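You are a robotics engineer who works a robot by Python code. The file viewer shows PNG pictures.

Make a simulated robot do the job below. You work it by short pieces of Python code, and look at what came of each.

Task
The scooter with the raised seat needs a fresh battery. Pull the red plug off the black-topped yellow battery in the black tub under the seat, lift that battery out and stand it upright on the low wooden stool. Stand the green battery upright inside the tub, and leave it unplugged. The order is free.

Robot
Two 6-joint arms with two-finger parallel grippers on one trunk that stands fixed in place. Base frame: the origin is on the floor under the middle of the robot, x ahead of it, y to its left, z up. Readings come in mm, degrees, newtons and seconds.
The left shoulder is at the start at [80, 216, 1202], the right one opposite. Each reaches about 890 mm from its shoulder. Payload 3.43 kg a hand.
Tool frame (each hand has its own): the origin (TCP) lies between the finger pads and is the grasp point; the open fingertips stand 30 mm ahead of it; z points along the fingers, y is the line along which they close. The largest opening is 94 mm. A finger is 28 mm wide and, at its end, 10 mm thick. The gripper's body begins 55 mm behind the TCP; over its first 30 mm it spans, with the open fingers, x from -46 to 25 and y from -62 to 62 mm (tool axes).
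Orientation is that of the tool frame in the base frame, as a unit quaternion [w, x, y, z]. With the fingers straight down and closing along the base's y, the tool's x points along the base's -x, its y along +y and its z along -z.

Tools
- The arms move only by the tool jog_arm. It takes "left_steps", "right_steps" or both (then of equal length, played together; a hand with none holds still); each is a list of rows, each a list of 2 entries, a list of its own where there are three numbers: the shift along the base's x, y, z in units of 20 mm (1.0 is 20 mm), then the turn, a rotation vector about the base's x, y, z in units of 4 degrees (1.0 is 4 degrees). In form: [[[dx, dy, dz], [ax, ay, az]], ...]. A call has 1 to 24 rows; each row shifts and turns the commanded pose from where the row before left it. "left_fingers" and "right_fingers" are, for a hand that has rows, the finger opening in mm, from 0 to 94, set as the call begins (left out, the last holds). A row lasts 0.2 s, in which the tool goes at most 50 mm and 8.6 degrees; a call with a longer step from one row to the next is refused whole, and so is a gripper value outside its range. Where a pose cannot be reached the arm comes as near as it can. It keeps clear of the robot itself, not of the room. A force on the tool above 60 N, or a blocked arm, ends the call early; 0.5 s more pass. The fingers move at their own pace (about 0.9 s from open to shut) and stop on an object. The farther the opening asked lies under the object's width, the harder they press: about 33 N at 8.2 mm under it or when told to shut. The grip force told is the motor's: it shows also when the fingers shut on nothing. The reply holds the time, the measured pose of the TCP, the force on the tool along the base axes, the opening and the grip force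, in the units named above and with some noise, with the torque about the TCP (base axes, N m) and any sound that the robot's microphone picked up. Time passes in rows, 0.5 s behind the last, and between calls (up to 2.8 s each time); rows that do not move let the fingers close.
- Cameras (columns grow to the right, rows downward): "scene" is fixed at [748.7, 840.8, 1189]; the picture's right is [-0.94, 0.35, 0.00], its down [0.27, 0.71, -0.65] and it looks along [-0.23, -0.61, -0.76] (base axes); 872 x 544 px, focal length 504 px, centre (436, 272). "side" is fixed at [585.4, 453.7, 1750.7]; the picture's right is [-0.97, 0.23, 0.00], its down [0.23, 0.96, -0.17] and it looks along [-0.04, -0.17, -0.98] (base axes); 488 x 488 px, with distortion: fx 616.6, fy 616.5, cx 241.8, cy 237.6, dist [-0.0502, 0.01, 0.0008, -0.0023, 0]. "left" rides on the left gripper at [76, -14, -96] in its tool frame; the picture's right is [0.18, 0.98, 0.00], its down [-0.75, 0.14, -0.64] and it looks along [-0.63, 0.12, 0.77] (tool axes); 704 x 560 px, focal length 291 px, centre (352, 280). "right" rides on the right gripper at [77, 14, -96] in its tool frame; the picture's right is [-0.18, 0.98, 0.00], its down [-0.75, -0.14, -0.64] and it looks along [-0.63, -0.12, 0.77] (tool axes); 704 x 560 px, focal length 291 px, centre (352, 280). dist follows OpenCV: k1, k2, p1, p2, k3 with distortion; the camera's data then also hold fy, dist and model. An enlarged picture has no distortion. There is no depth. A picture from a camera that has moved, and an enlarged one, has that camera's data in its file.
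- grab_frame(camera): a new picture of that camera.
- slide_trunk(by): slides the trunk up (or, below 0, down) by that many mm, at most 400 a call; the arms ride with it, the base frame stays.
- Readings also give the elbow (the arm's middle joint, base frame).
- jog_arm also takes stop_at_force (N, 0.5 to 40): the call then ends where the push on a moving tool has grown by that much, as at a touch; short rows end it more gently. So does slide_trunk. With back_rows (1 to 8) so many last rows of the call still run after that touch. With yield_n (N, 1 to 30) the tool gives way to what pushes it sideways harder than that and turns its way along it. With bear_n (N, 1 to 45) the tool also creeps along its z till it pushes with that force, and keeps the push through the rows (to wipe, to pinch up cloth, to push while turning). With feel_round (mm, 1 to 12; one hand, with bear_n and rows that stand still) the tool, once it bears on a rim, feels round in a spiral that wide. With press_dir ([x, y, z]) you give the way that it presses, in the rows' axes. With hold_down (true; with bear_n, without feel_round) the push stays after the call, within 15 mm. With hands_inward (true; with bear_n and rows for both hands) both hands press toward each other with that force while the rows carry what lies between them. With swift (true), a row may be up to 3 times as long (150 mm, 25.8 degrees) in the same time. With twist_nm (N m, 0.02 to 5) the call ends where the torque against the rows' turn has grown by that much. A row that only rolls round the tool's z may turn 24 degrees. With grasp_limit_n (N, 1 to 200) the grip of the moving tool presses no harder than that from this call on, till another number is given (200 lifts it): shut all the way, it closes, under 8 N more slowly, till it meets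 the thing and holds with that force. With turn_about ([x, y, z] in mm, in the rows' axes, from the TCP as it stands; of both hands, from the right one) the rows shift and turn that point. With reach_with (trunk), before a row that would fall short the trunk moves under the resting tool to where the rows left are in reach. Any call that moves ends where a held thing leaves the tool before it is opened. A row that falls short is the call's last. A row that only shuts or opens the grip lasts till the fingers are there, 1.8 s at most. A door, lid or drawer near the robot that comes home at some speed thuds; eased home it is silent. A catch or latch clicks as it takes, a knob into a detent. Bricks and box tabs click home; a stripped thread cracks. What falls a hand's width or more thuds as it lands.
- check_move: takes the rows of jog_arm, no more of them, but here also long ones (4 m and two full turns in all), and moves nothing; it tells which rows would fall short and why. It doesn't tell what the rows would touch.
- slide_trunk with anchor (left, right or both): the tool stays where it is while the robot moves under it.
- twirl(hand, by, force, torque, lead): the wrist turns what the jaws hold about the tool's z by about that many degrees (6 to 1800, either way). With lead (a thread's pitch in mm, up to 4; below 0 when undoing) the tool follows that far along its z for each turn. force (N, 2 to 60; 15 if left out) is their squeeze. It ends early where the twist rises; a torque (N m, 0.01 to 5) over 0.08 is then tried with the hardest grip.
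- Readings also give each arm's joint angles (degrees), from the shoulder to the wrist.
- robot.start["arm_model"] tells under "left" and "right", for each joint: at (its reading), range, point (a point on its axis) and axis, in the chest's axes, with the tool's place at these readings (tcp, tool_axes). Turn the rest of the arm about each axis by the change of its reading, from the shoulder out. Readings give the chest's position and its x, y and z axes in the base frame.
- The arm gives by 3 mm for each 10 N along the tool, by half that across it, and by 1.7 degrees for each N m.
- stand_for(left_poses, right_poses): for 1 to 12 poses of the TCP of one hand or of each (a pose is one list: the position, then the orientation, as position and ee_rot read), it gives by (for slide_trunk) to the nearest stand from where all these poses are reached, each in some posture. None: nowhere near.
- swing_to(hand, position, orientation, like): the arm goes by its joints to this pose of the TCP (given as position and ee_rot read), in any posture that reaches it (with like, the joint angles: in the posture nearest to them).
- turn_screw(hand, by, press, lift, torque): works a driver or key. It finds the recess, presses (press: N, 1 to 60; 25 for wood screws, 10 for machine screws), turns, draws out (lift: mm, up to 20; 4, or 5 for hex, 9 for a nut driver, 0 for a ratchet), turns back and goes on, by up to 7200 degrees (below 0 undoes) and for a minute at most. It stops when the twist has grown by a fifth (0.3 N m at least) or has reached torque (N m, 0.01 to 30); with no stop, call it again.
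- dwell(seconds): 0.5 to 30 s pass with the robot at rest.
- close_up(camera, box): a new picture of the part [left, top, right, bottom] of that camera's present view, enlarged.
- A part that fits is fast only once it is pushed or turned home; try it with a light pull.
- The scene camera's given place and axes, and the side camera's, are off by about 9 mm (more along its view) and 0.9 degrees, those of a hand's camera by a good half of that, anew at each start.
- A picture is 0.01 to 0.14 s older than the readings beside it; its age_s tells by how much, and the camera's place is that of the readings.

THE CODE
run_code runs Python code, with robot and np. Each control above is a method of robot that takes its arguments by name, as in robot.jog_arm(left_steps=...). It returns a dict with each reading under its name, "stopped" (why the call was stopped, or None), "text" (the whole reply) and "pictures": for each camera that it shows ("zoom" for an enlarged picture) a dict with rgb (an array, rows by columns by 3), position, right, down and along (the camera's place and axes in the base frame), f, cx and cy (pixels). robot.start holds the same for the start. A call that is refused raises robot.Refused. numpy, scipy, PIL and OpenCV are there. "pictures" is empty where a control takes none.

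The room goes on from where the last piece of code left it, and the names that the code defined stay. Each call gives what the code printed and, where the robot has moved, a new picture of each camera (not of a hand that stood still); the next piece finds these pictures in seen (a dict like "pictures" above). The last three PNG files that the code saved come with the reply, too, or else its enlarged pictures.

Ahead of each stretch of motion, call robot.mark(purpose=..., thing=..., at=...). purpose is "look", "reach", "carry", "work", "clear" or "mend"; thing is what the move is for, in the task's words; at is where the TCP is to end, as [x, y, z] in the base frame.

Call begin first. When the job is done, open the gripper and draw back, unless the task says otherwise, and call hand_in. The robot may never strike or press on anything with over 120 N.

Request:
begin()

```text
The code runs in /workdir/runs/start0.
time_s: 0.0
left_position: [399.2, 367.7, 739.1]
left_ee_rot: [0.002, 0.0, 1.0, 0.001]
left_force: [-0.5, -0.3, -0.1]
left_torque: [-0.02, -0.01, 0.02]
left_opening: 93.8
left_grasp_force: 0.1
left_joint angles: [25.5, 2.0, 0.0, 113.3, 0.0, -115.2, -25.4]
left_elbow: [125.0, 234.9, 840.7]
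right_position: [460.9, -4.1, 754.4]
right_ee_rot: [0.0, -0.001, 1.0, 0.0]
right_force: [0.0, 0.3, -0.8]
right_torque: [0.03, 0.02, 0.01]
right_opening: 93.8
right_grasp_force: 0.1
right_joint angles: [-29.0, 15.2, 0.0, 99.1, 0.0, -114.3, 29.0]
right_elbow: [194.9, -154.8, 862.1]
trunk travel left (down, up): [-534.0, 306.0]
chest position: [0.4, 0.4, 1201.0]
chest axes: [[1.0, 0.0, -0.0002], [0.0, 1.0, -0.0001], [0.0002, 0.0001, 1.0]]
at 0 s; pictures: scene, right, left, side
```

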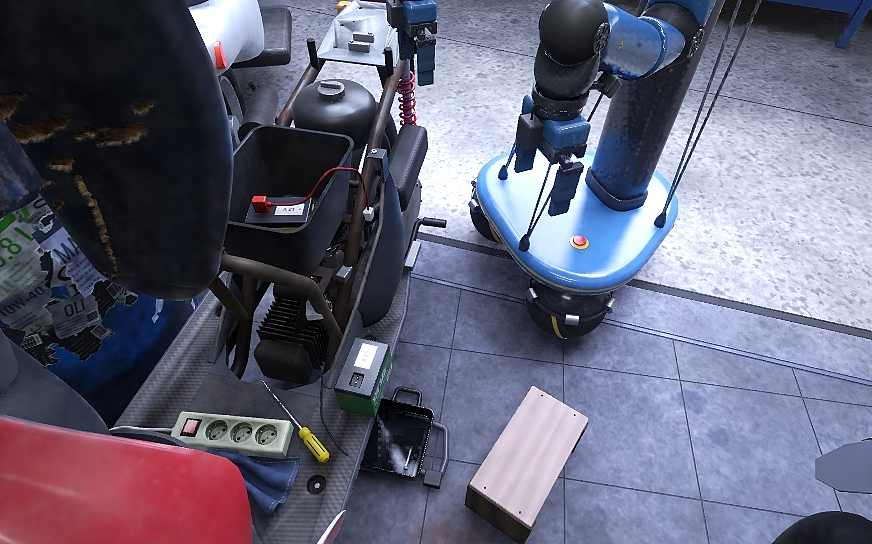

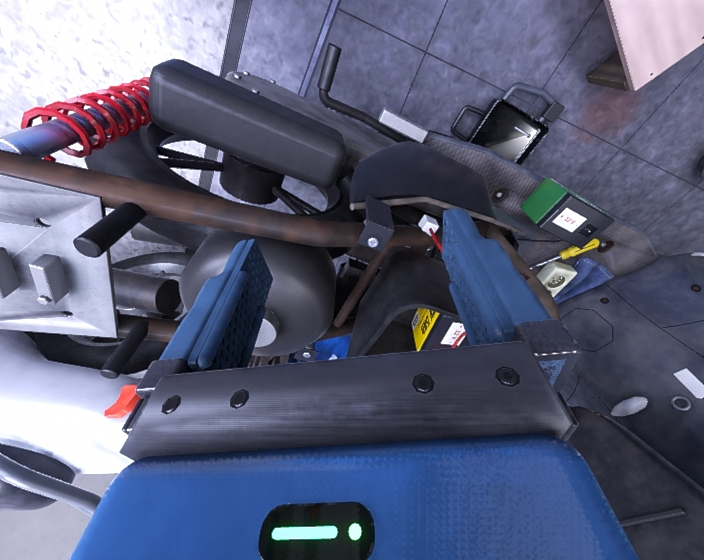

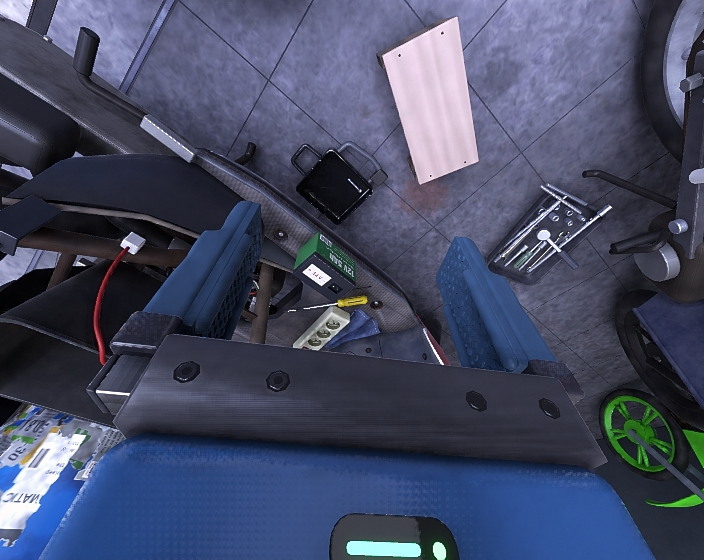

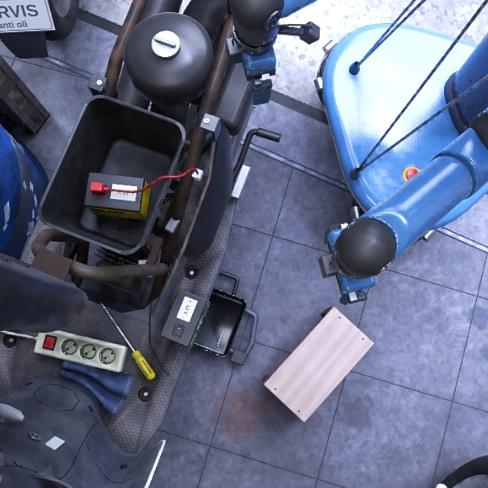

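```python
import numpy as np, cv2
from PIL import Image
S=robot.start
print(S.keys())
for k,p in S['pictures'].items():
    print(k,{a:(b if a!='rgb' else b.shape) for a,b in p.items()})
print(S['arm_model'])
Z={}
Z['side_tub']=robot.close_up(camera='side',box=[30,85,220,275])['pictures']['zoom']
Z['scene_tub']=robot.close_up(camera='scene',box=[200,110,400,290])['pictures']['zoom']
Z['side_green']=robot.close_up(camera='side',box=[140,270,250,380])['pictures']['zoom']
for k,p in Z.items():
    print(k,{a:(b if a!='rgb' else b.shape) for a,b in p.items()})
```

```text
dict_keys(['stopped', 'text', 'time_s', 'left_position', 'left_ee_rot', 'left_force', 'left_torque', 'left_opening', 'left_grasp_force', 'left_joint angles', 'left_elbow', 'right_position', 'right_ee_rot', 'right_force', 'right_torque', 'right_opening', 'right_grasp_force', 'right_joint angles', 'right_elbow', 'trunk travel left (down, up)', 'chest position', 'chest axes', 'pictures', 'arm_model'])
scene {'position': array([ 748.7,  840.8, 1189. ]), 'right': array([-0.9371,  0.349 ,  0.    ]), 'down': array([ 0.2658,  0.7139, -0.6478]), 'along': array([-0.2261, -0.6071, -0.7618]), 'f': 504.2, 'cx': 436.0, 'cy': 272.0, 'age_s': 0.095, 'rgb': (544, 872, 3)}
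right {'position': array([382.6,  11.4, 851.1]), 'right': array([ 1.828e-01,  9.832e-01, -1.000e-04]), 'down': array([ 0.7541, -0.1402,  0.6416]), 'along': array([ 0.6308, -0.1174, -0.767 ]), 'f': 290.8, 'cx': 352.0, 'cy': 280.0, 'age_s': 0.103, 'rgb': (560, 704, 3)}
left {'position': array([322.1, 353. , 836. ]), 'right': array([-0.1841,  0.9829,  0.0014]), 'down': array([0.7519, 0.1399, 0.6442]), 'along': array([ 0.633 ,  0.1196, -0.7648]), 'f': 290.8, 'cx': 352.0, 'cy': 280.0, 'age_s': 0.111, 'rgb': (560, 704, 3)}
side {'position': array([ 585.4,  453.7, 1750.7]), 'right': array([-0.973,  0.231,  0.   ]), 'down': array([ 0.2274,  0.9581, -0.1742]), 'along': array([-0.0402, -0.1694, -0.9847]), 'f': 616.6, 'cx': 241.8, 'cy': 237.6, 'fy': 616.5, 'dist': array([-0.0502,  0.01  ,  0.0008, -0.0023,  0.    ]), 'model': 'radial', 'age_s': 0.116, 'rgb': (488, 488, 3)}
{'left': {'at': [25.49, 2.01, 0.0, 113.34, 0.0, -115.17, -25.44], 'range': [[-107.0, 107.0], [-66.0, 124.0], [0.0, 0.0], [2.0, 147.0], [-164.0, 164.0], [-115.0, 115.0], [-172.0, 172.0]], 'point': [[79.8, 215.5, 102.1], [79.8, 215.5, 0.2], [83.2, 217.2, -108.4], [124.7, 237.0, -360.7], [221.9, 283.3, -350.6], [398.1, 367.3, -258.1], [398.3, 367.4, -328.1]], 'axis': [[-0.0002, -0.0001, 1.0], [0.4304, -0.9027, 0.0], [0.0, 0.0, 0.0], [0.4304, -0.9027, 0.0], [-0.8157, -0.3889, -0.4283], [0.4303, -0.9027, 0.0001], [-0.0031, -0.0014, 1.0]], 'slides': [False, False, False, False, False, False, False], 'tcp': [398.7, 367.6, -463.1], 'tool_axes': [[-1.0, -0.0008, -0.0031], [-0.0008, 1.0, 0.0014], [0.0031, 0.0014, -1.0]]}, 'right': {'at': [-29.05, 15.16, 0.0, 99.14, -0.01, -114.29, 29.05], 'range': [[-107.0, 107.0], [-66.0, 124.0], [0.0, 0.0], [2.0, 147.0], [-164.0, 164.0], [-115.0, 115.0], [-172.0, 172.0]], 'point': [[79.8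, -215.7, 102.1], [79.8, -215.7, 0.2], [104.6, -201.9, -104.7], [193.9, -152.3, -339.9], [288.2, -100.0, -331.8], [460.2, -4.4, -242.9], [460.3, -4.4, -312.9]], 'axis': [[0.0002, 0.0001, -1.0], [0.4855, -0.8742, 0.0], [0.0, 0.0, 0.0], [0.4855, -0.8742, 0.0], [0.7967, 0.4425, 0.4116], [0.4855, -0.8742, 0.0001], [0.0002, 0.0, -1.0]], 'slides': [False, False, False, False, False, False, False], 'tcp': [460.3, -4.4, -447.9], 'tool_axes': [[-1.0, 0.0001, -0.0002], [0.0001, 1.0, 0.0], [0.0002, 0.0, -1.0]]}}
side_tub {'position': array([ 585.4,  453.7, 1750.7]), 'right': array([-0.973,  0.231,  0.   ]), 'down': array([ 0.2274,  0.9581, -0.1742]), 'along': array([-0.0402, -0.1694, -0.9847]), 'f': 1572.4, 'cx': 543.5, 'cy': 392.2, 'age_s': 0.116, 'rgb': (488, 488, 3)}
scene_tub {'position': array([ 748.7,  840.8, 1189. ]), 'right': array([-0.9371,  0.349 ,  0.    ]), 'down': array([ 0.2658,  0.7139, -0.6478]), 'along': array([-0.2261, -0.6071, -0.7618]), 'f': 1523.7, 'cx': 847.0, 'cy': 489.6, 'age_s': 0.095, 'rgb': (544, 872, 3)}
side_green {'position': array([ 585.4,  453.7, 1750.7]), 'right': array([-0.973,  0.231,  0.   ]), 'down': array([ 0.2274,  0.9581, -0.1742]), 'along': array([-0.0402, -0.1694, -0.9847]), 'f': 2725.0, 'cx': 450.9, 'cy': -143.1, 'age_s': 0.116, 'rgb': (488, 488, 3)}
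at 0 s; pictures: 002_zoom.png, 003_zoom.png, 004_zoom.png
```

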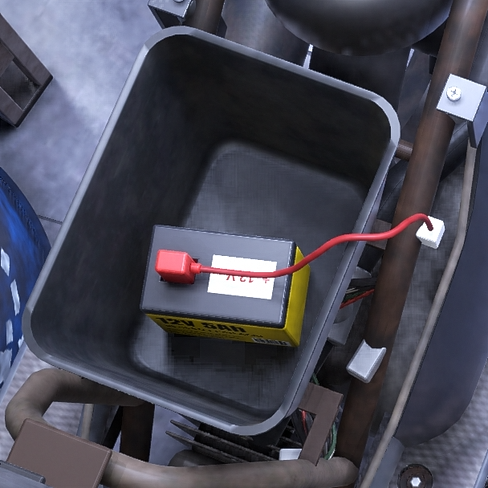

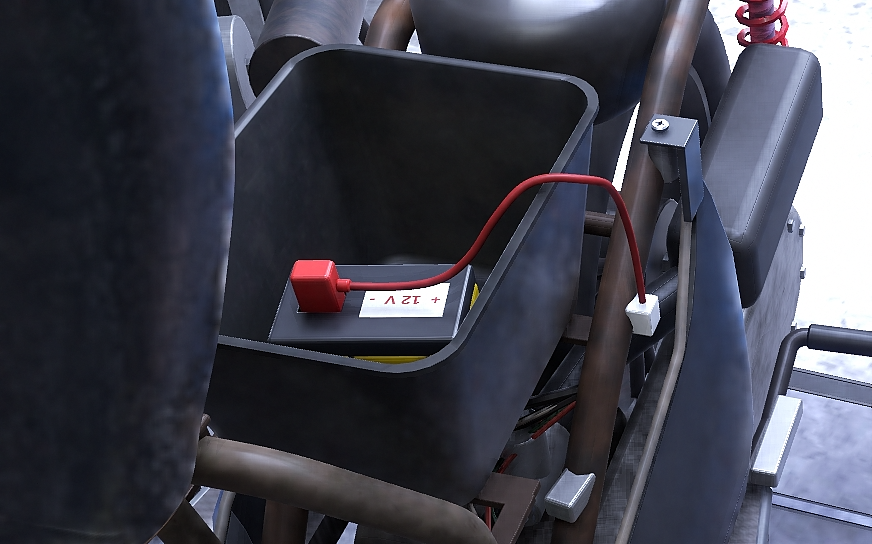

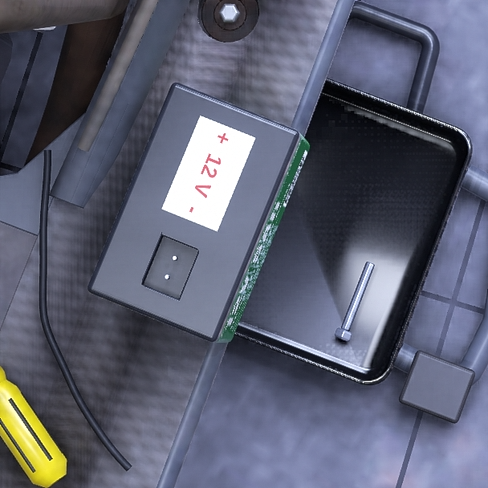

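```python
Z['scene_green']=robot.close_up(camera='scene',box=[290,325,440,425])['pictures']['zoom']
Z['side_batt']=robot.close_up(camera='side',box=[72,150,162,240])['pictures']['zoom']
Z['scene_batt']=robot.close_up(camera='scene',box=[220,165,365,255])['pictures']['zoom']
for k,p in Z.items():
    print(k,{a:(b if a!='rgb' else b.shape) for a,b in p.items() if a in('f','cx','cy','rgb')})
```

```text
side_tub {'f': 1572.4, 'cx': 543.5, 'cy': 392.2, 'rgb': (488, 488, 3)}
scene_tub {'f': 1523.7, 'cx': 847.0, 'cy': 489.6, 'rgb': (544, 872, 3)}
side_green {'f': 2725.0, 'cx': 450.9, 'cy': -143.1, 'rgb': (488, 488, 3)}
scene_green {'f': 2742.7, 'cx': 822.2, 'cy': -288.3, 'rgb': (544, 872, 3)}
side_batt {'f': 3322.4, 'cx': 917.6, 'cy': 474.5, 'rgb': (488, 488, 3)}
scene_batt {'f': 3032.0, 'cx': 1299.0, 'cy': 644.9, 'rgb': (544, 872, 3)}
at 0 s; pictures: 005_zoom.png, 006_zoom.png, 007_zoom.png
```

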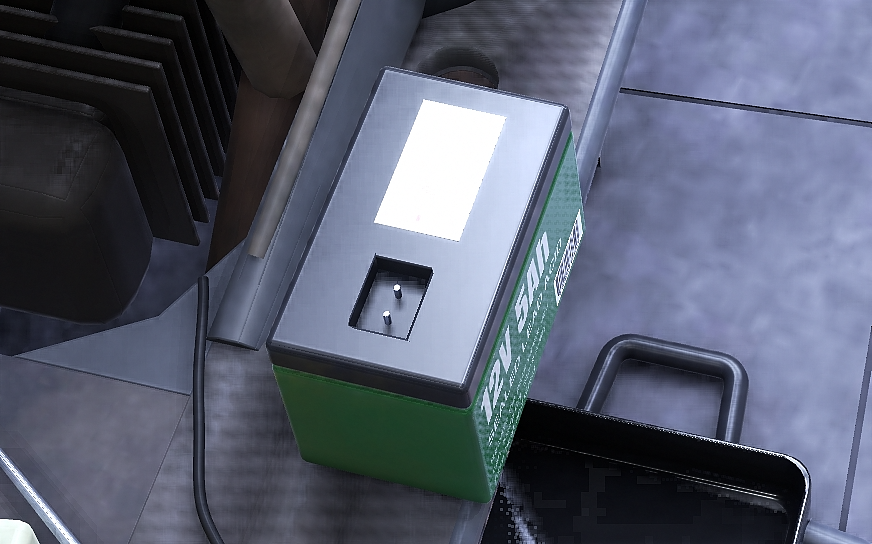

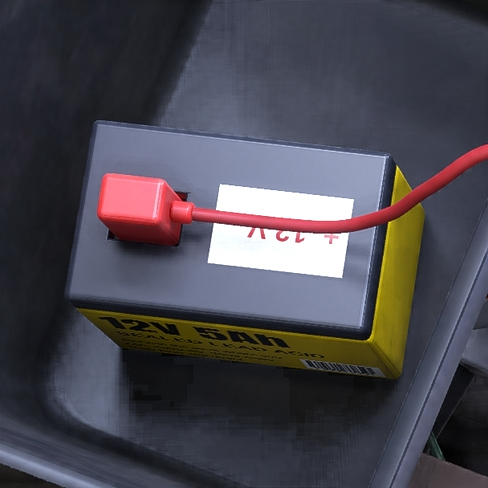

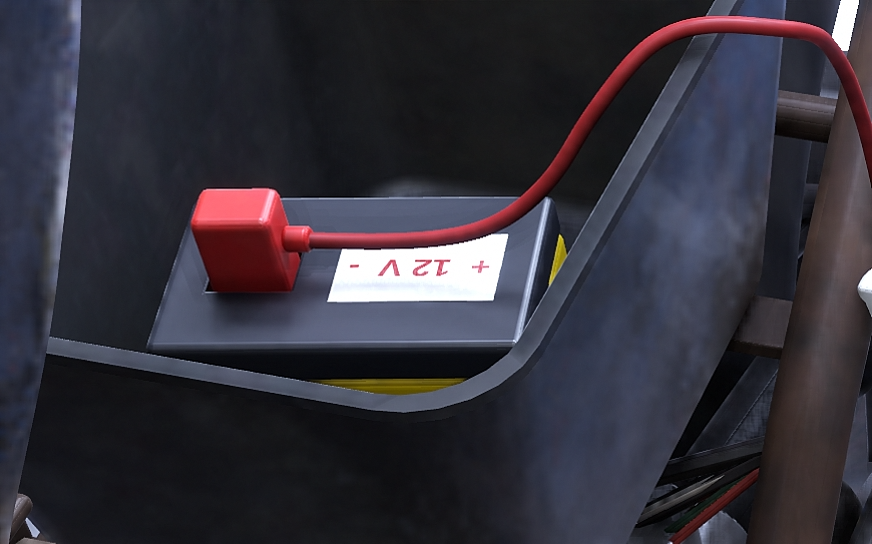

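```python
Z['scene_stool']=robot.close_up(camera='scene',box=[400,370,660,544])['pictures']['zoom']
Z['side_stool']=robot.close_up(camera='side',box=[250,295,390,435])['pictures']['zoom']
Z['left_green']=robot.close_up(camera='left',box=[265,210,405,322])['pictures']['zoom']
for k,p in Z.items():
    print(k,{a:(b if a!='rgb' else b.shape) for a,b in p.items() if a in('f','cx','cy','rgb')})
```

```text
side_tub {'f': 1572.4, 'cx': 543.5, 'cy': 392.2, 'rgb': (488, 488, 3)}
scene_tub {'f': 1523.7, 'cx': 847.0, 'cy': 489.6, 'rgb': (544, 872, 3)}
side_green {'f': 2725.0, 'cx': 450.9, 'cy': -143.1, 'rgb': (488, 488, 3)}
scene_green {'f': 2742.7, 'cx': 822.2, 'cy': -288.3, 'rgb': (544, 872, 3)}
side_batt {'f': 3322.4, 'cx': 917.6, 'cy': 474.5, 'rgb': (488, 488, 3)}
scene_batt {'f': 3032.0, 'cx': 1299.0, 'cy': 644.9, 'rgb': (544, 872, 3)}
scene_stool {'f': 1576.3, 'cx': 142.1, 'cy': -306.4, 'rgb': (544, 872, 3)}
side_stool {'f': 2125.0, 'cx': -28.2, 'cy': -198.1, 'rgb': (488, 488, 3)}
left_green {'f': 1454.2, 'cx': 437.0, 'cy': 350.0, 'rgb': (560, 704, 3)}
at 0 s; pictures: 008_zoom.png, 009_zoom.png, 010_zoom.png
```

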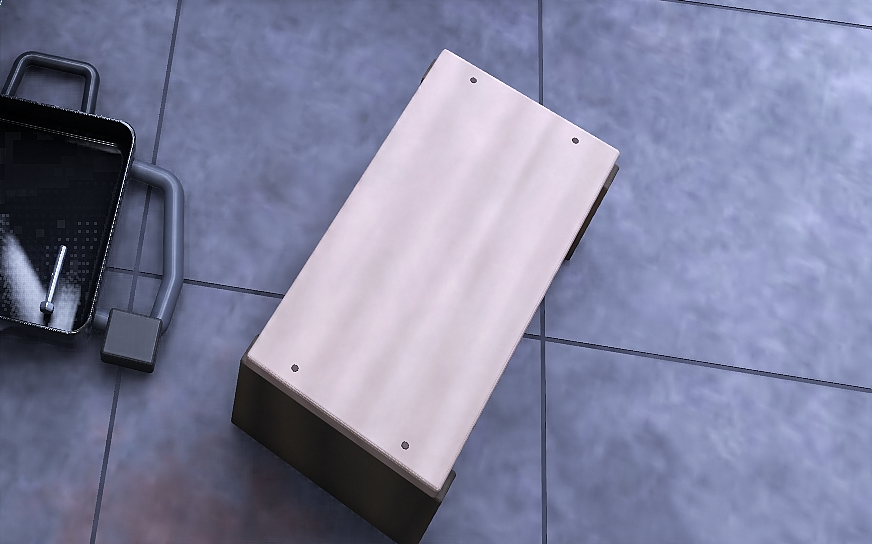

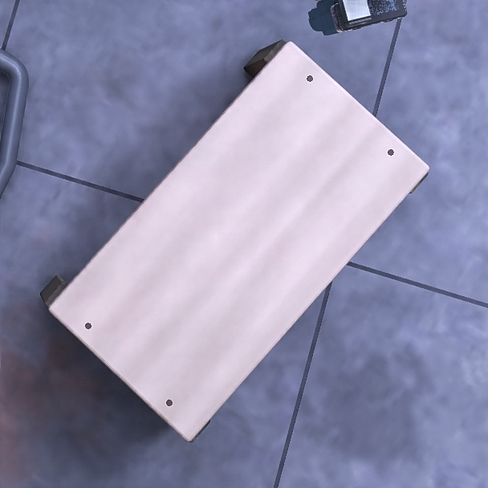

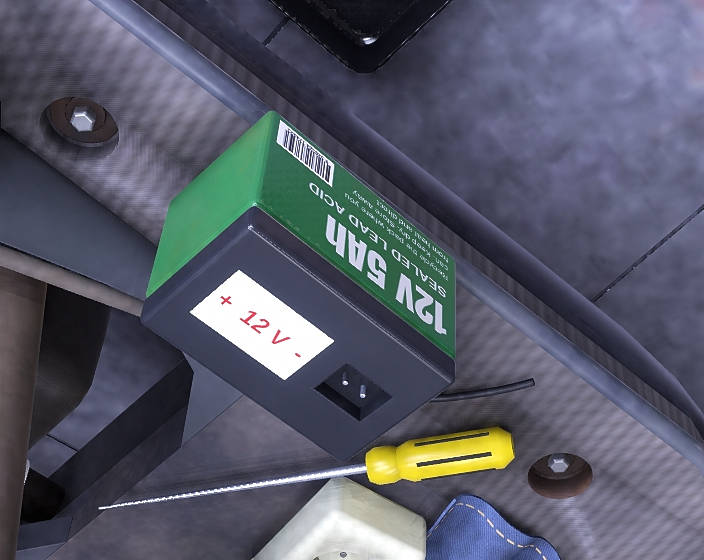

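```python
from scipy.spatial.transform import Rotation as Rot
P0=S['pictures']
def ray(p,uv):
    u,v=uv
    if 'dist' in p and p.get('dist') is not None:
        K=np.array([[p['f'],0,p['cx']],[0,p.get('fy',p['f']),p['cy']],[0,0,1]])
        x,y=cv2.undistortPoints(np.array([[[u,v]]],float),K,np.array(p['dist'],float))[0,0]
    else:
        x,y=(u-p['cx'])/p['f'],(v-p['cy'])/p['f']
    d=np.array(p['right'])*x+np.array(p['down'])*y+np.array(p['along'])
    return np.array(p['position'],float),d/np.linalg.norm(d)
def proj(p,X):
    d=np.array(X,float)-p['position']
    x,y,z=d@p['right'],d@p['down'],d@p['along']
    x/=z;y/=z
    if 'dist' in p and p.get('dist') is not None:
        k1,k2,p1,p2,k3=p['dist'];r2=x*x+y*y
        c=1+k1*r2+k2*r2*r2+k3*r2**3
        x,y=x*c+2*p1*x*y+p2*(r2+2*x*x),y*c+p1*(r2+2*y*y)+2*p2*x*y
    return np.array([p['f']*x+p['cx'],p.get('fy',p['f'])*y+p['cy']])
def tri(obs):
    A=np.zeros((3,3));b=np.zeros(3);rs=[]
    for p,uv in obs:
        o,d=ray(p,uv);M=np.eye(3)-np.outer(d,d);A+=M;b+=M@o;rs.append((o,d))
    X=np.linalg.solve(A,b)
    return X,[float(np.linalg.norm(np.cross(X-o,d))) for o,d in rs]
def onz(p,uv,z):
    o,d=ray(p,uv);return o+d*(z-o[2])/d[2]
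np.set_printoptions(precision=1,suppress=True)
OBS={
 'old_FL':[('side_batt',(96,122)),('scene_batt',(196,200))],
 'old_FR':[('side_batt',(390,155)),('scene_batt',(549,198))],
 'old_NR':[('side_batt',(363,331)),('scene_batt',(516,343))],
 'old_NL':[('side_batt',(68,297)),('scene_batt',(149,346))],
 'old_lab1':[('side_batt',(354,199)),('scene_batt',(508,234))],
 'old_lab2':[('side_batt',(343,278)),('scene_batt',(494,300))],
 'old_lab3':[('side_batt',(208,263)),('scene_batt',(328,302))],
 'plug_top':[('side_batt',(130,198)),('scene_batt',(235,205))],
 'g_lab1':[('side_green',(200,116)),('scene_green',(424,99)),('left_green',(190,312))],
 'g_lab2':[('side_green',(254,140)),('scene_green',(506,117)),('left_green',(239,270))],
 'g_lab3':[('side_green',(217,231)),('scene_green',(459,241)),('left_green',(333,341))],
 'g_lab4':[('side_green',(162,209)),('scene_green',(374,222)),('left_green',(285,380))],
 'g_pin1':[('side_green',(175,258)),('scene_green',(397,288)),('left_green',(345,382))],
 'g_pin2':[('side_green',(167,277)),('scene_green',(386,314)),('left_green',(362,395))],
 'g_c1':[('side_green',(175,84)),('scene_green',(387,68)),('left_green',(142,320))],
 'g_c2':[('side_green',(297,133)),('scene_green',(564,106)),('left_green',(250,227))],
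 'g_c3':[('side_green',(213,339)),('scene_green',(464,388)),('left_green',(452,381))],
 'g_c4':[('side_green',(90,288)),('scene_green',(269,342)),('left_green',(347,461))],
 'st_1':[('side_stool',(310,78)),('scene_stool',(473,80)),('left',(399,55))],
 'st_2':[('side_stool',(391,152)),('scene_stool',(575,141)),('left',(442,34))],
 'st_3':[('side_stool',(169,403)),('scene_stool',(405,445)),('left',(464,164))],
 'st_4':[('side_stool',(88,326)),('scene_stool',(295,368)),('left',(429,176))],
 'screw':[('side_tub',(454,93)),('scene_tub',(660,124)),('right',(373,242))],
 'conn':[('side_tub',(429,226)),('scene_tub',(643,301)),('left',(128,246))],
}
CAM=dict(Z);CAM.update(P0)
for k,o in OBS.items():
    X,e=tri([(CAM[c],uv) for c,uv in o]);print(k,X,np.array(e))
```

```text
old_FL [812.2  46.5 555.4] [8.6 8.6]
old_FR [708.3  83.4 554.7] [8.8 8.8]
old_NR [731.  147.7 557.5] [8.4 8.4]
old_NL [833.9 110.7 557.6] [8. 8.]
old_lab1 [724.1  97.6 556.5] [8.3 8.3]
old_lab2 [733.9 126.3 557.2] [8.1 8.1]
old_lab3 [781.2 109.5 557.1] [8. 8.]
plug_top [799.5  86.7 582.5] [7.5 7.5]
g_lab1 [690.9 320.2 388.6] [9.1 8.8 3.6]
g_lab2 [666.8 337.5 388.8] [8.5 8.7 3.3]
g_lab3 [694.5 377.7 389.6] [8.7 8.7 3.4]
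g_lab4 [718.8 361.1 389.5] [8.8 8.8 3.6]
g_pin1 [717.8 385.8 386.8] [8.7 8.7 3.4]
g_pin2 [723.5 393.8 387. ] [8.6 8.7 3.3]
g_c1 [699.7 301.8 386.5] [9.1 8.4 3.5]
g_c2 [646.2 339.3 387.8] [9.5 9.3 3.6]
g_c3 [707.3 428.7 389.1] [8.2 8.4 3.3]
g_c4 [761.1 391.8 389.1] [8.6 8.8 4.7]
st_1 [333.9 440.5 152.1] [11.  12.3  4.6]
st_2 [290.6 507.1 155.5] [11.4 12.2  4.6]
st_3 [493.9 642.5 162. ] [10.1  9.5  2.4]
st_4 [537.1 576.5 155.5] [9.7 9.5 2.1]
screw [560.9   1.1 569.6] [10.4  9.   2.1]
conn [603.9  79.8 488.7] [10.   7.8  3.7]
at 0 s; pictures: none, as the robot has not moved
```

```python
Z['left_stool']=robot.close_up(camera='left',box=[280,0,520,191])['pictures']['zoom']
Z['right_green']=robot.close_up(camera='right',box=[490,160,640,280])['pictures']['zoom']
Z['right_tub']=robot.close_up(camera='right',box=[320,190,530,357])['pictures']['zoom']
```

```text
at 0 s; pictures: 011_zoom.png, 012_zoom.png, 013_zoom.png
```

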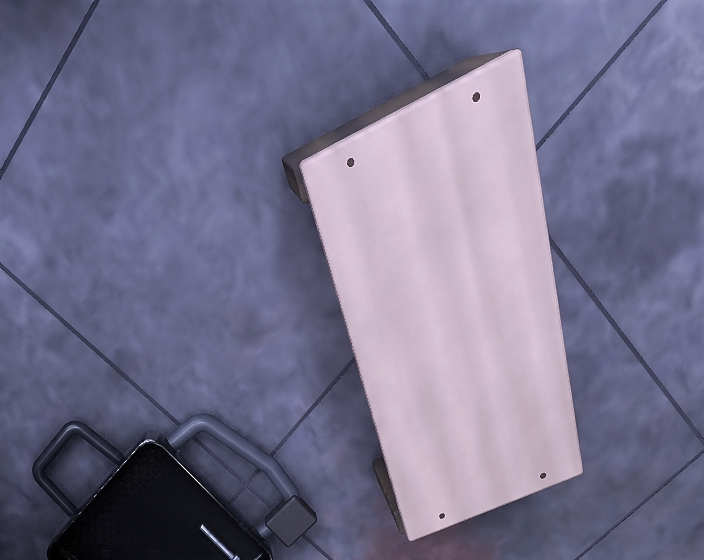

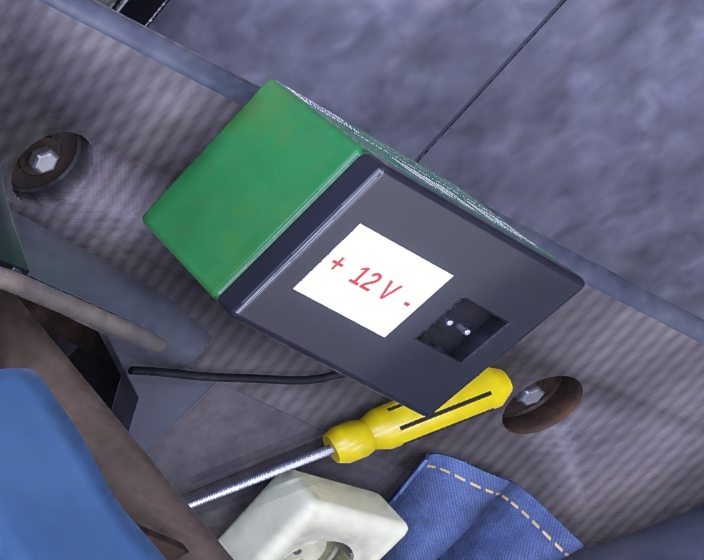

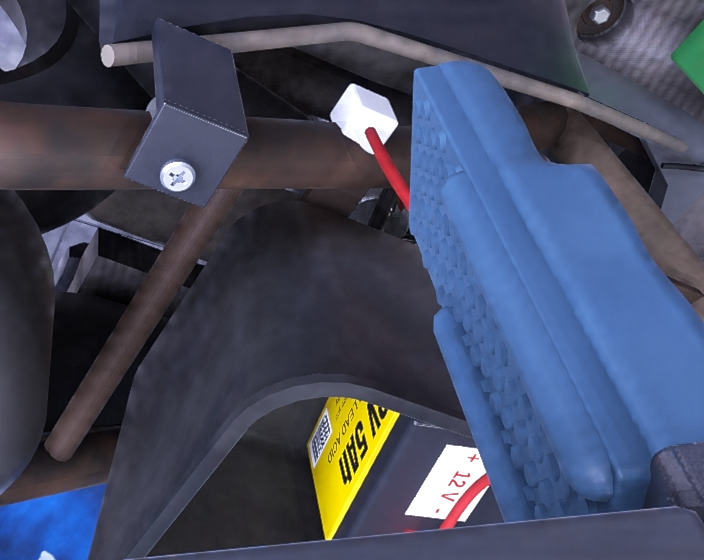

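```python
Z['left_conn']=robot.close_up(camera='left',box=[0,100,300,339])['pictures']['zoom']
Z['scene_lh']=robot.close_up(camera='scene',box=[460,95,660,220])['pictures']['zoom']
Z['scene_rh']=robot.close_up(camera='scene',box=[290,0,490,125])['pictures']['zoom']
```

```text
at 0 s; pictures: 014_zoom.png, 015_zoom.png, 016_zoom.png
```

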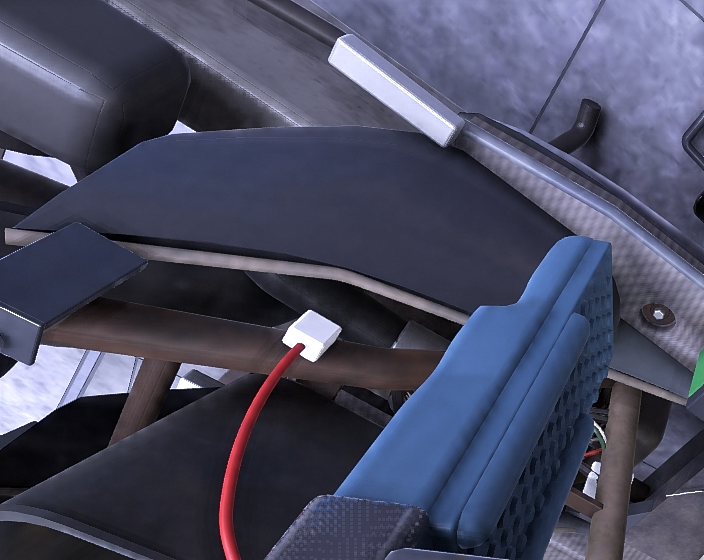

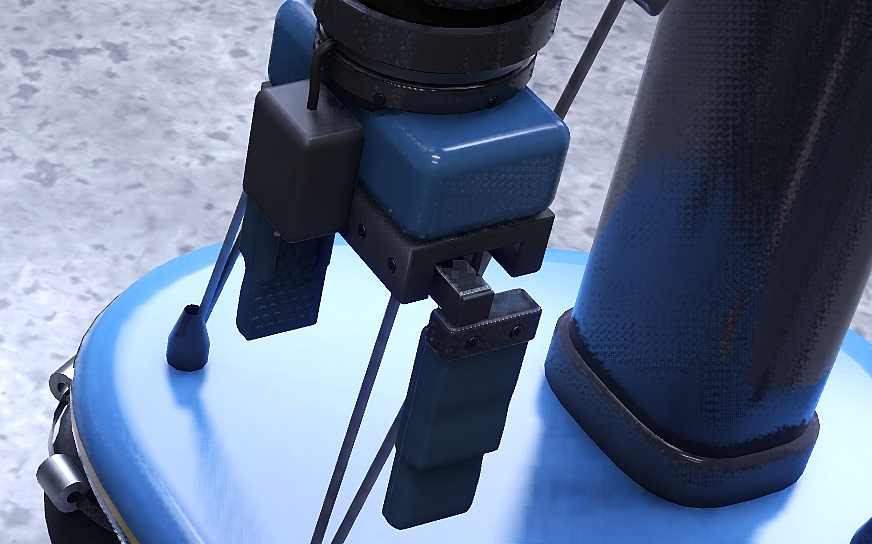

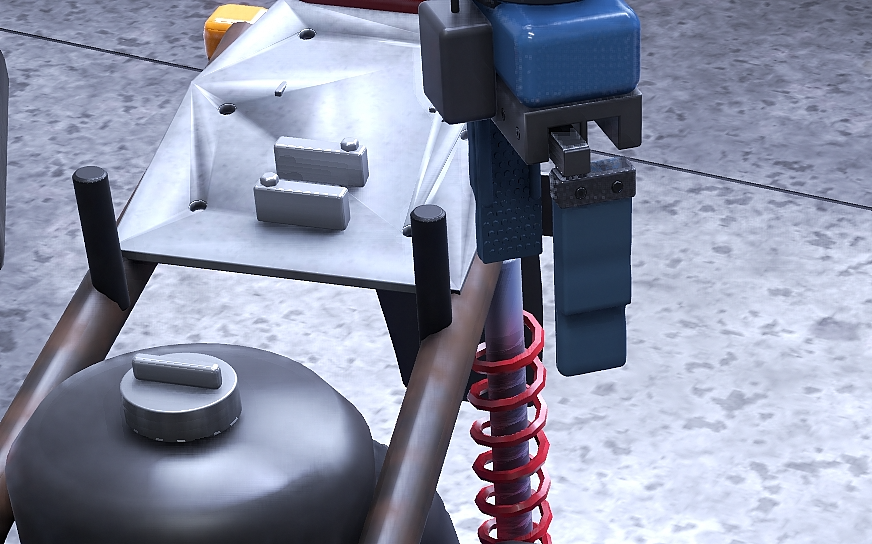

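```python
from scipy.optimize import least_squares
CAM=dict(Z);CAM.update(P0)
OBS['g_lab1'].append(('right_green',(293,288)))
OBS['g_lab2'].append(('right_green',(360,223)))
OBS['g_lab3'].append(('right_green',(453,275)))
OBS['g_lab4'].append(('right_green',(385,337)))
OBS['g_pin1'].append(('right_green',(450,324)))
OBS['g_pin2'].append(('right_green',(467,333)))
for k,uv in zip(['st_1','st_2','st_3','st_4'],[(350.5,162),(476,97),(543,476),(442,516)]):
    OBS[k][2]=('left_stool',uv)
OBS['screw'][2]=('right_tub',(177,177))
OBS['conn']=[('side_tub',(429,228)),('scene_tub',(643,301)),('left_conn',(300,347)),('right_tub',(370,131))]
OBS['bolt1']=[('side_green',(230,13)),('left_green',(82,119)),('right_green',(43,159))]
OBS['bolt2']=[('side',(146,395)),('left_green',(559,464)),('right_green',(531,396)),('scene',(317,486))]
OBS['old_lab1'].append(('right_tub',(447,444)))
OBS['lab_old0']=[('side_batt',(220,184)),('right_tub',(405,512))]  # placeholder
del OBS['lab_old0']
OBS['old_lab1'].pop()
OBS['old_lab2'].append(('right_tub',(447,444)))
OBS['old_lab2'].pop()
OBS['cable_end']=[('side_green',(128,467)),('left_green',(533,383))]
OBS['cable_end2']=[('side_green',(48,152)),('scene_green',(203,278)),('right_green',(131,370))]
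KNOWN={'lf_far':([399.2,320.7,709.1],[('scene_lh',(282,332))]),
       'lf_near':([399.2,424.7,709.1],[('scene_lh',(432,521))]),
       'rf_far':([460.9,-51.1,724.4],[('scene_rh',(513,259))]),
       'rf_near':([460.9,52.9,724.4],[('scene_rh',(593,372))])}
FLOOR={'t1':[('scene_stool',(543,338)),('side_stool',(336,260))],}
names=['scene','side','left','right']
def base(c): return c.split('_')[0]
def corr(p,d):
    q=dict(p);R=Rot.from_rotvec(np.radians(d[3:])).as_matrix()
    q['position']=np.array(p['position'])+d[:3]
    for a in('right','down','along'): q[a]=R@np.array(p[a])
    return q
def BA(OBS,KNOWN,FLOOR):
    allp=dict(OBS);allp.update(FLOOR);keys=list(allp)
    X0=np.array([tri([(CAM[c],uv) for c,uv in allp[k]])[0] for k in keys])
    def res(x,ret=False):
        D={n:x[6*i:6*i+6] for i,n in enumerate(names)};X=x[24:].reshape(-1,3);r=[];rep={}
        C={c:corr(CAM[c],D[base(c)]) for c in CAM}
        for k,Xk in zip(keys,X):
            for c,uv in allp[k]:
                s=max(1.5,C[c]['f']/1500) if '_' in c else 1.0
                e=(proj(C[c],Xk)-uv)/s;r+=list(e);rep[k,c]=e
            if k in FLOOR: r.append(Xk[2]/1.)
        for k,(Xk,o) in KNOWN.items():
            for c,uv in o:
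                e=(proj(C[c],Xk)-uv)/8;r+=list(e);rep[k,c]=e
        for n in names:
            s=1 if n in('scene','side') else .55
            r+=list(D[n][:3]/(6*s));r+=list(D[n][3:]/(.55*s))
        if ret: return D,dict(zip(keys,X)),C,rep
        return np.array(r)
    s=least_squares(res,np.r_[np.zeros(24),X0.ravel()],loss='soft_l1')
    return res(s.x,True)
D,X,C,rep=BA(OBS,KNOWN,FLOOR)
for n in D: print(n,D[n][:3],np.round(D[n][3:],2).tolist())
for k in X: print(k,X[k],[ (c,np.round(e,1).tolist()) for (kk,c),e in rep.items() if kk==k and abs(e).max()>1.2])
print([(k,e) for k,e in rep.items() if k[0] in KNOWN])
```

```text
scene [2.3 7.8 5.5] [-0.09, 0.39, -0.59]
side [ 2.3  0.7 -0.2] [0.06, -0.27, -0.0]
left [-1.4 -2.3 -0.6] [-0.03, -0.0, -0.17]
right [-2.5  1.7 -0.7] [-0.12, -0.07, 0.67]
old_FL [810.2  52.2 563.6] []
old_FR [707.   89.7 563.3] []
old_NR [729.9 153.  565.1] []
old_NL [832.3 115.4 564.8] []
old_lab1 [722.6 103.6 564.7] []
old_lab2 [732.5 131.9 565. ] []
old_lab3 [779.6 114.8 564.7] []
plug_top [797.6  92.1 590.2] []
g_lab1 [690.5 320.  386.8] []
g_lab2 [666.3 337.2 386.9] []
g_lab3 [694.6 377.8 387.2] []
g_lab4 [719.1 360.9 387. ] []
g_pin1 [718.4 385.7 384.4] []
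g_pin2 [724.2 393.8 384.4] []
g_c1 [699.2 301.6 385.2] []
g_c2 [645.8 339.4 386.1] []
g_c3 [708.  428.9 386. ] []
g_c4 [762.  391.3 386. ] [('left_green', [-2.4, 0.3])]
st_1 [332.9 443.3 151.4] []
st_2 [288.5 509.9 151.2] []
st_3 [492.8 646.2 153.1] []
st_4 [537.1 579.9 152.4] []
screw [558.6   5.1 574.2] []
conn [601.3  84.4 495.1] []
bolt1 [669.9 260.3 292.5] []
bolt2 [834.7 510.8 293.4] []
cable_end [772.2 481.5 305. ] []
cable_end2 [779.3 311.4 303.8] []
t1 [325.4 587.1   0.1] []
[(('lf_far', 'scene_lh'), array([0.2, 0.2])), (('lf_near', 'scene_lh'), array([0.2, 0.3])), (('rf_far', 'scene_rh'), array([ 0. , -0.5])), (('rf_near', 'scene_rh'), array([ 0.2, -0.4]))]
at 0 s; pictures: none, as the robot has not moved
```

```python
def T(*o):
    Xx,e=tri([(C[c],uv) for c,uv in o]);return Xx,np.array(e)
print('old bottom NR', [onz(C['side_batt'],(399,378),z) for z in (470,460,450,440)])
print('old bottom NL', [onz(C['side_batt'],(122,349),z) for z in (470,460,450,440)])
print('green bottom',T(('scene_green',(487,502)),('left_green',(455,258))))
print('green bottom2',T(('right_green',(274,80)),('left_green',(272,110))))
print('green bottom3',T(('right_green',(143,217)),('left_green',(170,200))))
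print('plug corners')
for a,b in [((104,175),(201,189)),((163,180),(274,189)),((156,222),(265,223)),((97,217),(192,223))]:
    print(T(('side_batt',a),('scene_batt',b)))
print('plug neck',T(('side_batt',(191,212)),('scene_batt',(309,239))))
print('plug base',T(('side_batt',(178,247)),('scene_batt',(292,291))))
print('cable top', T(('side_tub',(350,237)),('scene_tub',(540,178))))
# curve triangulation through epipolar search
def curve(c1,pts1,c2,pts2):
    pts2=np.array(pts2,float);dense=np.concatenate([np.linspace(pts2[i],pts2[i+1],20) for i in range(len(pts2)-1)])
    for uv in pts1:
        R=[T((c1,uv),(c2,q)) for q in dense];e=np.array([r[1][0] for r in R])
        idx=[i for i in range(1,len(e)-1) if e[i]<=e[i-1] and e[i]<e[i+1] and e[i]<1.5]
        print(uv,[R[i][0] for i in idx])
print('cable')
curve('side_tub',[(200,269),(240,273),(275,274),(300,264),(325,246),(350,237),(385,234),(410,219),(423,216)],'scene_tub',[(350,286),(400,285),(440,278),(467,260),(490,225),(520,188),(545,177),(600,181),(620,200),(635,250),(643,301)])
print('rim')
rim_side=[(175,27),(150,38),(85,180),(25,325),(28,345),(45,361),(140,400),(235,434),(265,430),(288,410),(345,270),(400,130),(394,106),(375,92),(280,58)]
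curve('side_tub',rim_side,'scene_tub',[(236,125),(290,61),(310,48),(335,44),(450,58),(560,73),(588,83),(599,100),(595,118),(530,235),(460,345),(438,364),(400,374),(370,371),(300,358),(218,343)])
```

```text
old bottom NR [array([731. , 150.8, 470. ]), array([732.1, 148.4, 460. ]), array([733.2, 146.1, 450. ]), array([734.3, 143.7, 440. ])]
old bottom NL [array([834.9, 114. , 470. ]), array([836.8, 111.4, 460. ]), array([838.8, 108.7, 450. ]), array([840.7, 106.1, 440. ])]
green bottom (array([707.3, 430.1, 302.4]), array([0.7, 0.7]))
green bottom2 (array([642.8, 340.4, 306.7]), array([0.6, 0.6]))
green bottom3 (array([697.4, 301.3, 304.5]), array([0.5, 0.5]))
plug corners
(array([805.8,  81.6, 590.5]), array([0., 0.]))
(array([785.5,  88.1, 589.5]), array([0.1, 0.1]))
(array([790.6, 103. , 589.9]), array([0.4, 0.4]))
(array([810.7,  96.5, 590.9]), array([0.3, 0.3]))
plug neck (array([780. ,  98. , 576.2]), array([0.2, 0.2]))
plug base (array([789. , 106.6, 565.2]), array([0.2, 0.2]))
cable top (array([658.5, 119.8, 639.2]), array([0.1, 0.1]))
cable
(200, 269) []
(240, 273) [array([750.3, 109.5, 577.2])]
(275, 274) [array([723.9, 118.6, 584.7])]
(300, 264) [array([701.7, 120.9, 603.8])]
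(325, 246) [array([678.7, 118.4, 626.5])]
(350, 237) [array([658.3, 119.6, 638.5]), array([657.1, 120.4, 640. ])]
(385, 234) [array([633.1, 121.5, 632. ])]
(410, 219) [array([613.5, 105.7, 603. ]), array([612.4, 104.9, 599. ])]
(423, 216) [array([604.2,  90.9, 554.3]), array([603.4,  87.6, 542.7])]
rim
(175, 27) [array([752.9, -73.1, 631.3]), array([ 822.8, -297. ,  156.4])]
(150, 38) [array([773.3, -69.6, 629.9]), array([ 845. , -273.9,  192.7])]
(85, 180) []
(25, 325) []
(28, 345) []
(45, 361) []
(140, 400) [array([796.2, 238.3, 795.2]), array([831.9, 202. , 635.1])]
(235, 434) [array([736.1, 281.6, 842.9]), array([770.1, 241.8, 633.4])]
(265, 430) [array([718.7, 282.3, 836.6]), array([748.8, 243.7, 632. ])]
(288, 410) [array([705.5, 271.3, 824.9]), array([729.9, 233.1, 631.6])]
(345, 270) [array([659.7, 173.3, 746.8]), array([667.9, 138.9, 623.5])]
(400, 130) [array([605.3,  46.1, 632.6]), array([605.5,  43.4, 625.4]), array([606.5,  38.7, 613.2])]
(394, 106) [array([605.7,  25.4, 629.2]), array([605.8,  10.3, 589.1])]
(375, 92) [array([617.2,  11.9, 630.4]), array([619.8, -27.5, 530.8])]
(280, 58) [array([681.6, -30.7, 631.4]), array([ 714.8, -203.8,  231.9])]
at 0 s; pictures: none, as the robot has not moved
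```

```python
print('rim',[onz(C['side_tub'],uv,631)[:2] for uv in rim_side])
print('floor',[onz(C['side_tub'],uv,480)[:2] for uv in [(225,142),(205,170),(165,260),(132,345),(140,365),(200,392),(290,170),(340,195)]])
Z['side_seat']=robot.close_up(camera='side',box=[0,200,170,370])['pictures']['zoom']
Z['scene_seat']=robot.close_up(camera='scene',box=[0,0,520,325])['pictures']['zoom']
Z['right_seat']=robot.close_up(camera='right',box=[450,360,704,560])['pictures']['zoom']
def upd():
    for c in Z:
        if c not in C and base(c) in ('scene','side'): C[c]=corr(Z[c],D[base(c)])
upd()
```

```text
rim [array([753. , -73.3]), array([773. , -69.1]), array([840.9,  29. ]), array([903.5, 127.1]), array([904. , 142.3]), array([894.1, 156.8]), array([832.3, 201.1]), array([770.3, 241.4]), array([748.7, 243.5]), array([729.6, 233.1]), array([667.7, 140.9]), array([605.4,  45.5]), array([605.7,  26.1]), array([617.1,  12.1]), array([680.9, -30.7])]
floor [array([753.8, -33.7]), array([775.1, -13.5]), array([822.7,  55.4]), array([863. , 120.1]), array([859.8, 138.2]), array([816. , 171.8]), array([705.4,   3.2]), array([669. ,  34.3])]
at 0 s; pictures: 017_zoom.png, 018_zoom.png, 019_zoom.png
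```

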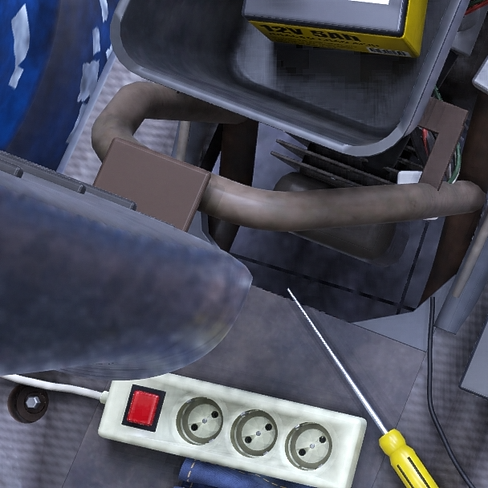

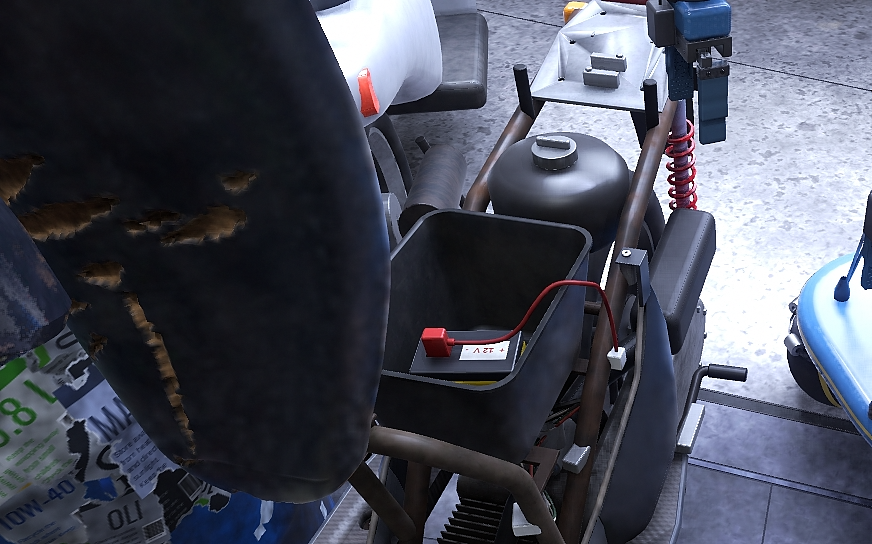

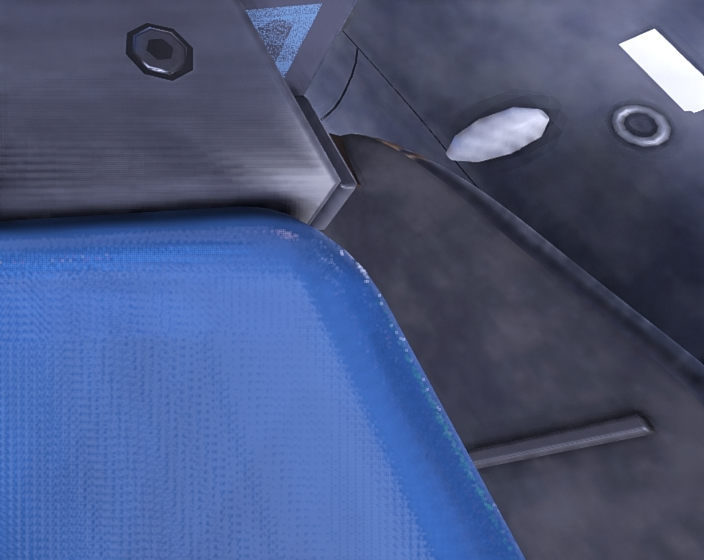

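```python
Z['scene_larm']=robot.close_up(camera='scene',box=[440,0,760,220])['pictures']['zoom']
Z['side_rh']=robot.close_up(camera='side',box=[210,0,330,120])['pictures']['zoom']
Z['side_lh']=robot.close_up(camera='side',box=[300,195,420,315])['pictures']['zoom']
upd()
def draw(c,pts,name,lines=None):
    p=C[c] if isinstance(c,str) else c
    im=np.ascontiguousarray(p['rgb'].copy())
    for i,Xx in enumerate(pts):
        u=proj(p,Xx);cv2.circle(im,(int(u[0]),int(u[1])),3,(255,255,0),1);cv2.putText(im,str(i),(int(u[0])+4,int(u[1])),0,0.4,(0,255,0),1)
    for L in (lines or []):
        uv=np.array([proj(p,x) for x in L]);cv2.polylines(im,[uv.astype(np.int32)],False,(0,255,255),1)
    Image.fromarray(im).save(name)
lp=np.array(S['left_position']);rp=np.array(S['right_position'])
ptsL=[lp,[322.1,353,836],lp+[0,0,205],lp+[0,0,135],lp+[46,62,55],lp+[-25,62,55],lp+[46,-62,55],lp+[-25,-62,55]]
ptsR=[rp,[382.6,11.4,851.1],rp+[0,0,205],rp+[0,0,135],rp+[46,62,55],rp+[-25,62,55],rp+[46,-62,55],rp+[-25,-62,55]]
draw('scene_larm',ptsL,'a.png');draw('side_rh',ptsR,'b.png');draw('side_lh',ptsL,'c.png')
```

```text
at 0 s; pictures: a.png, b.png, c.png
```

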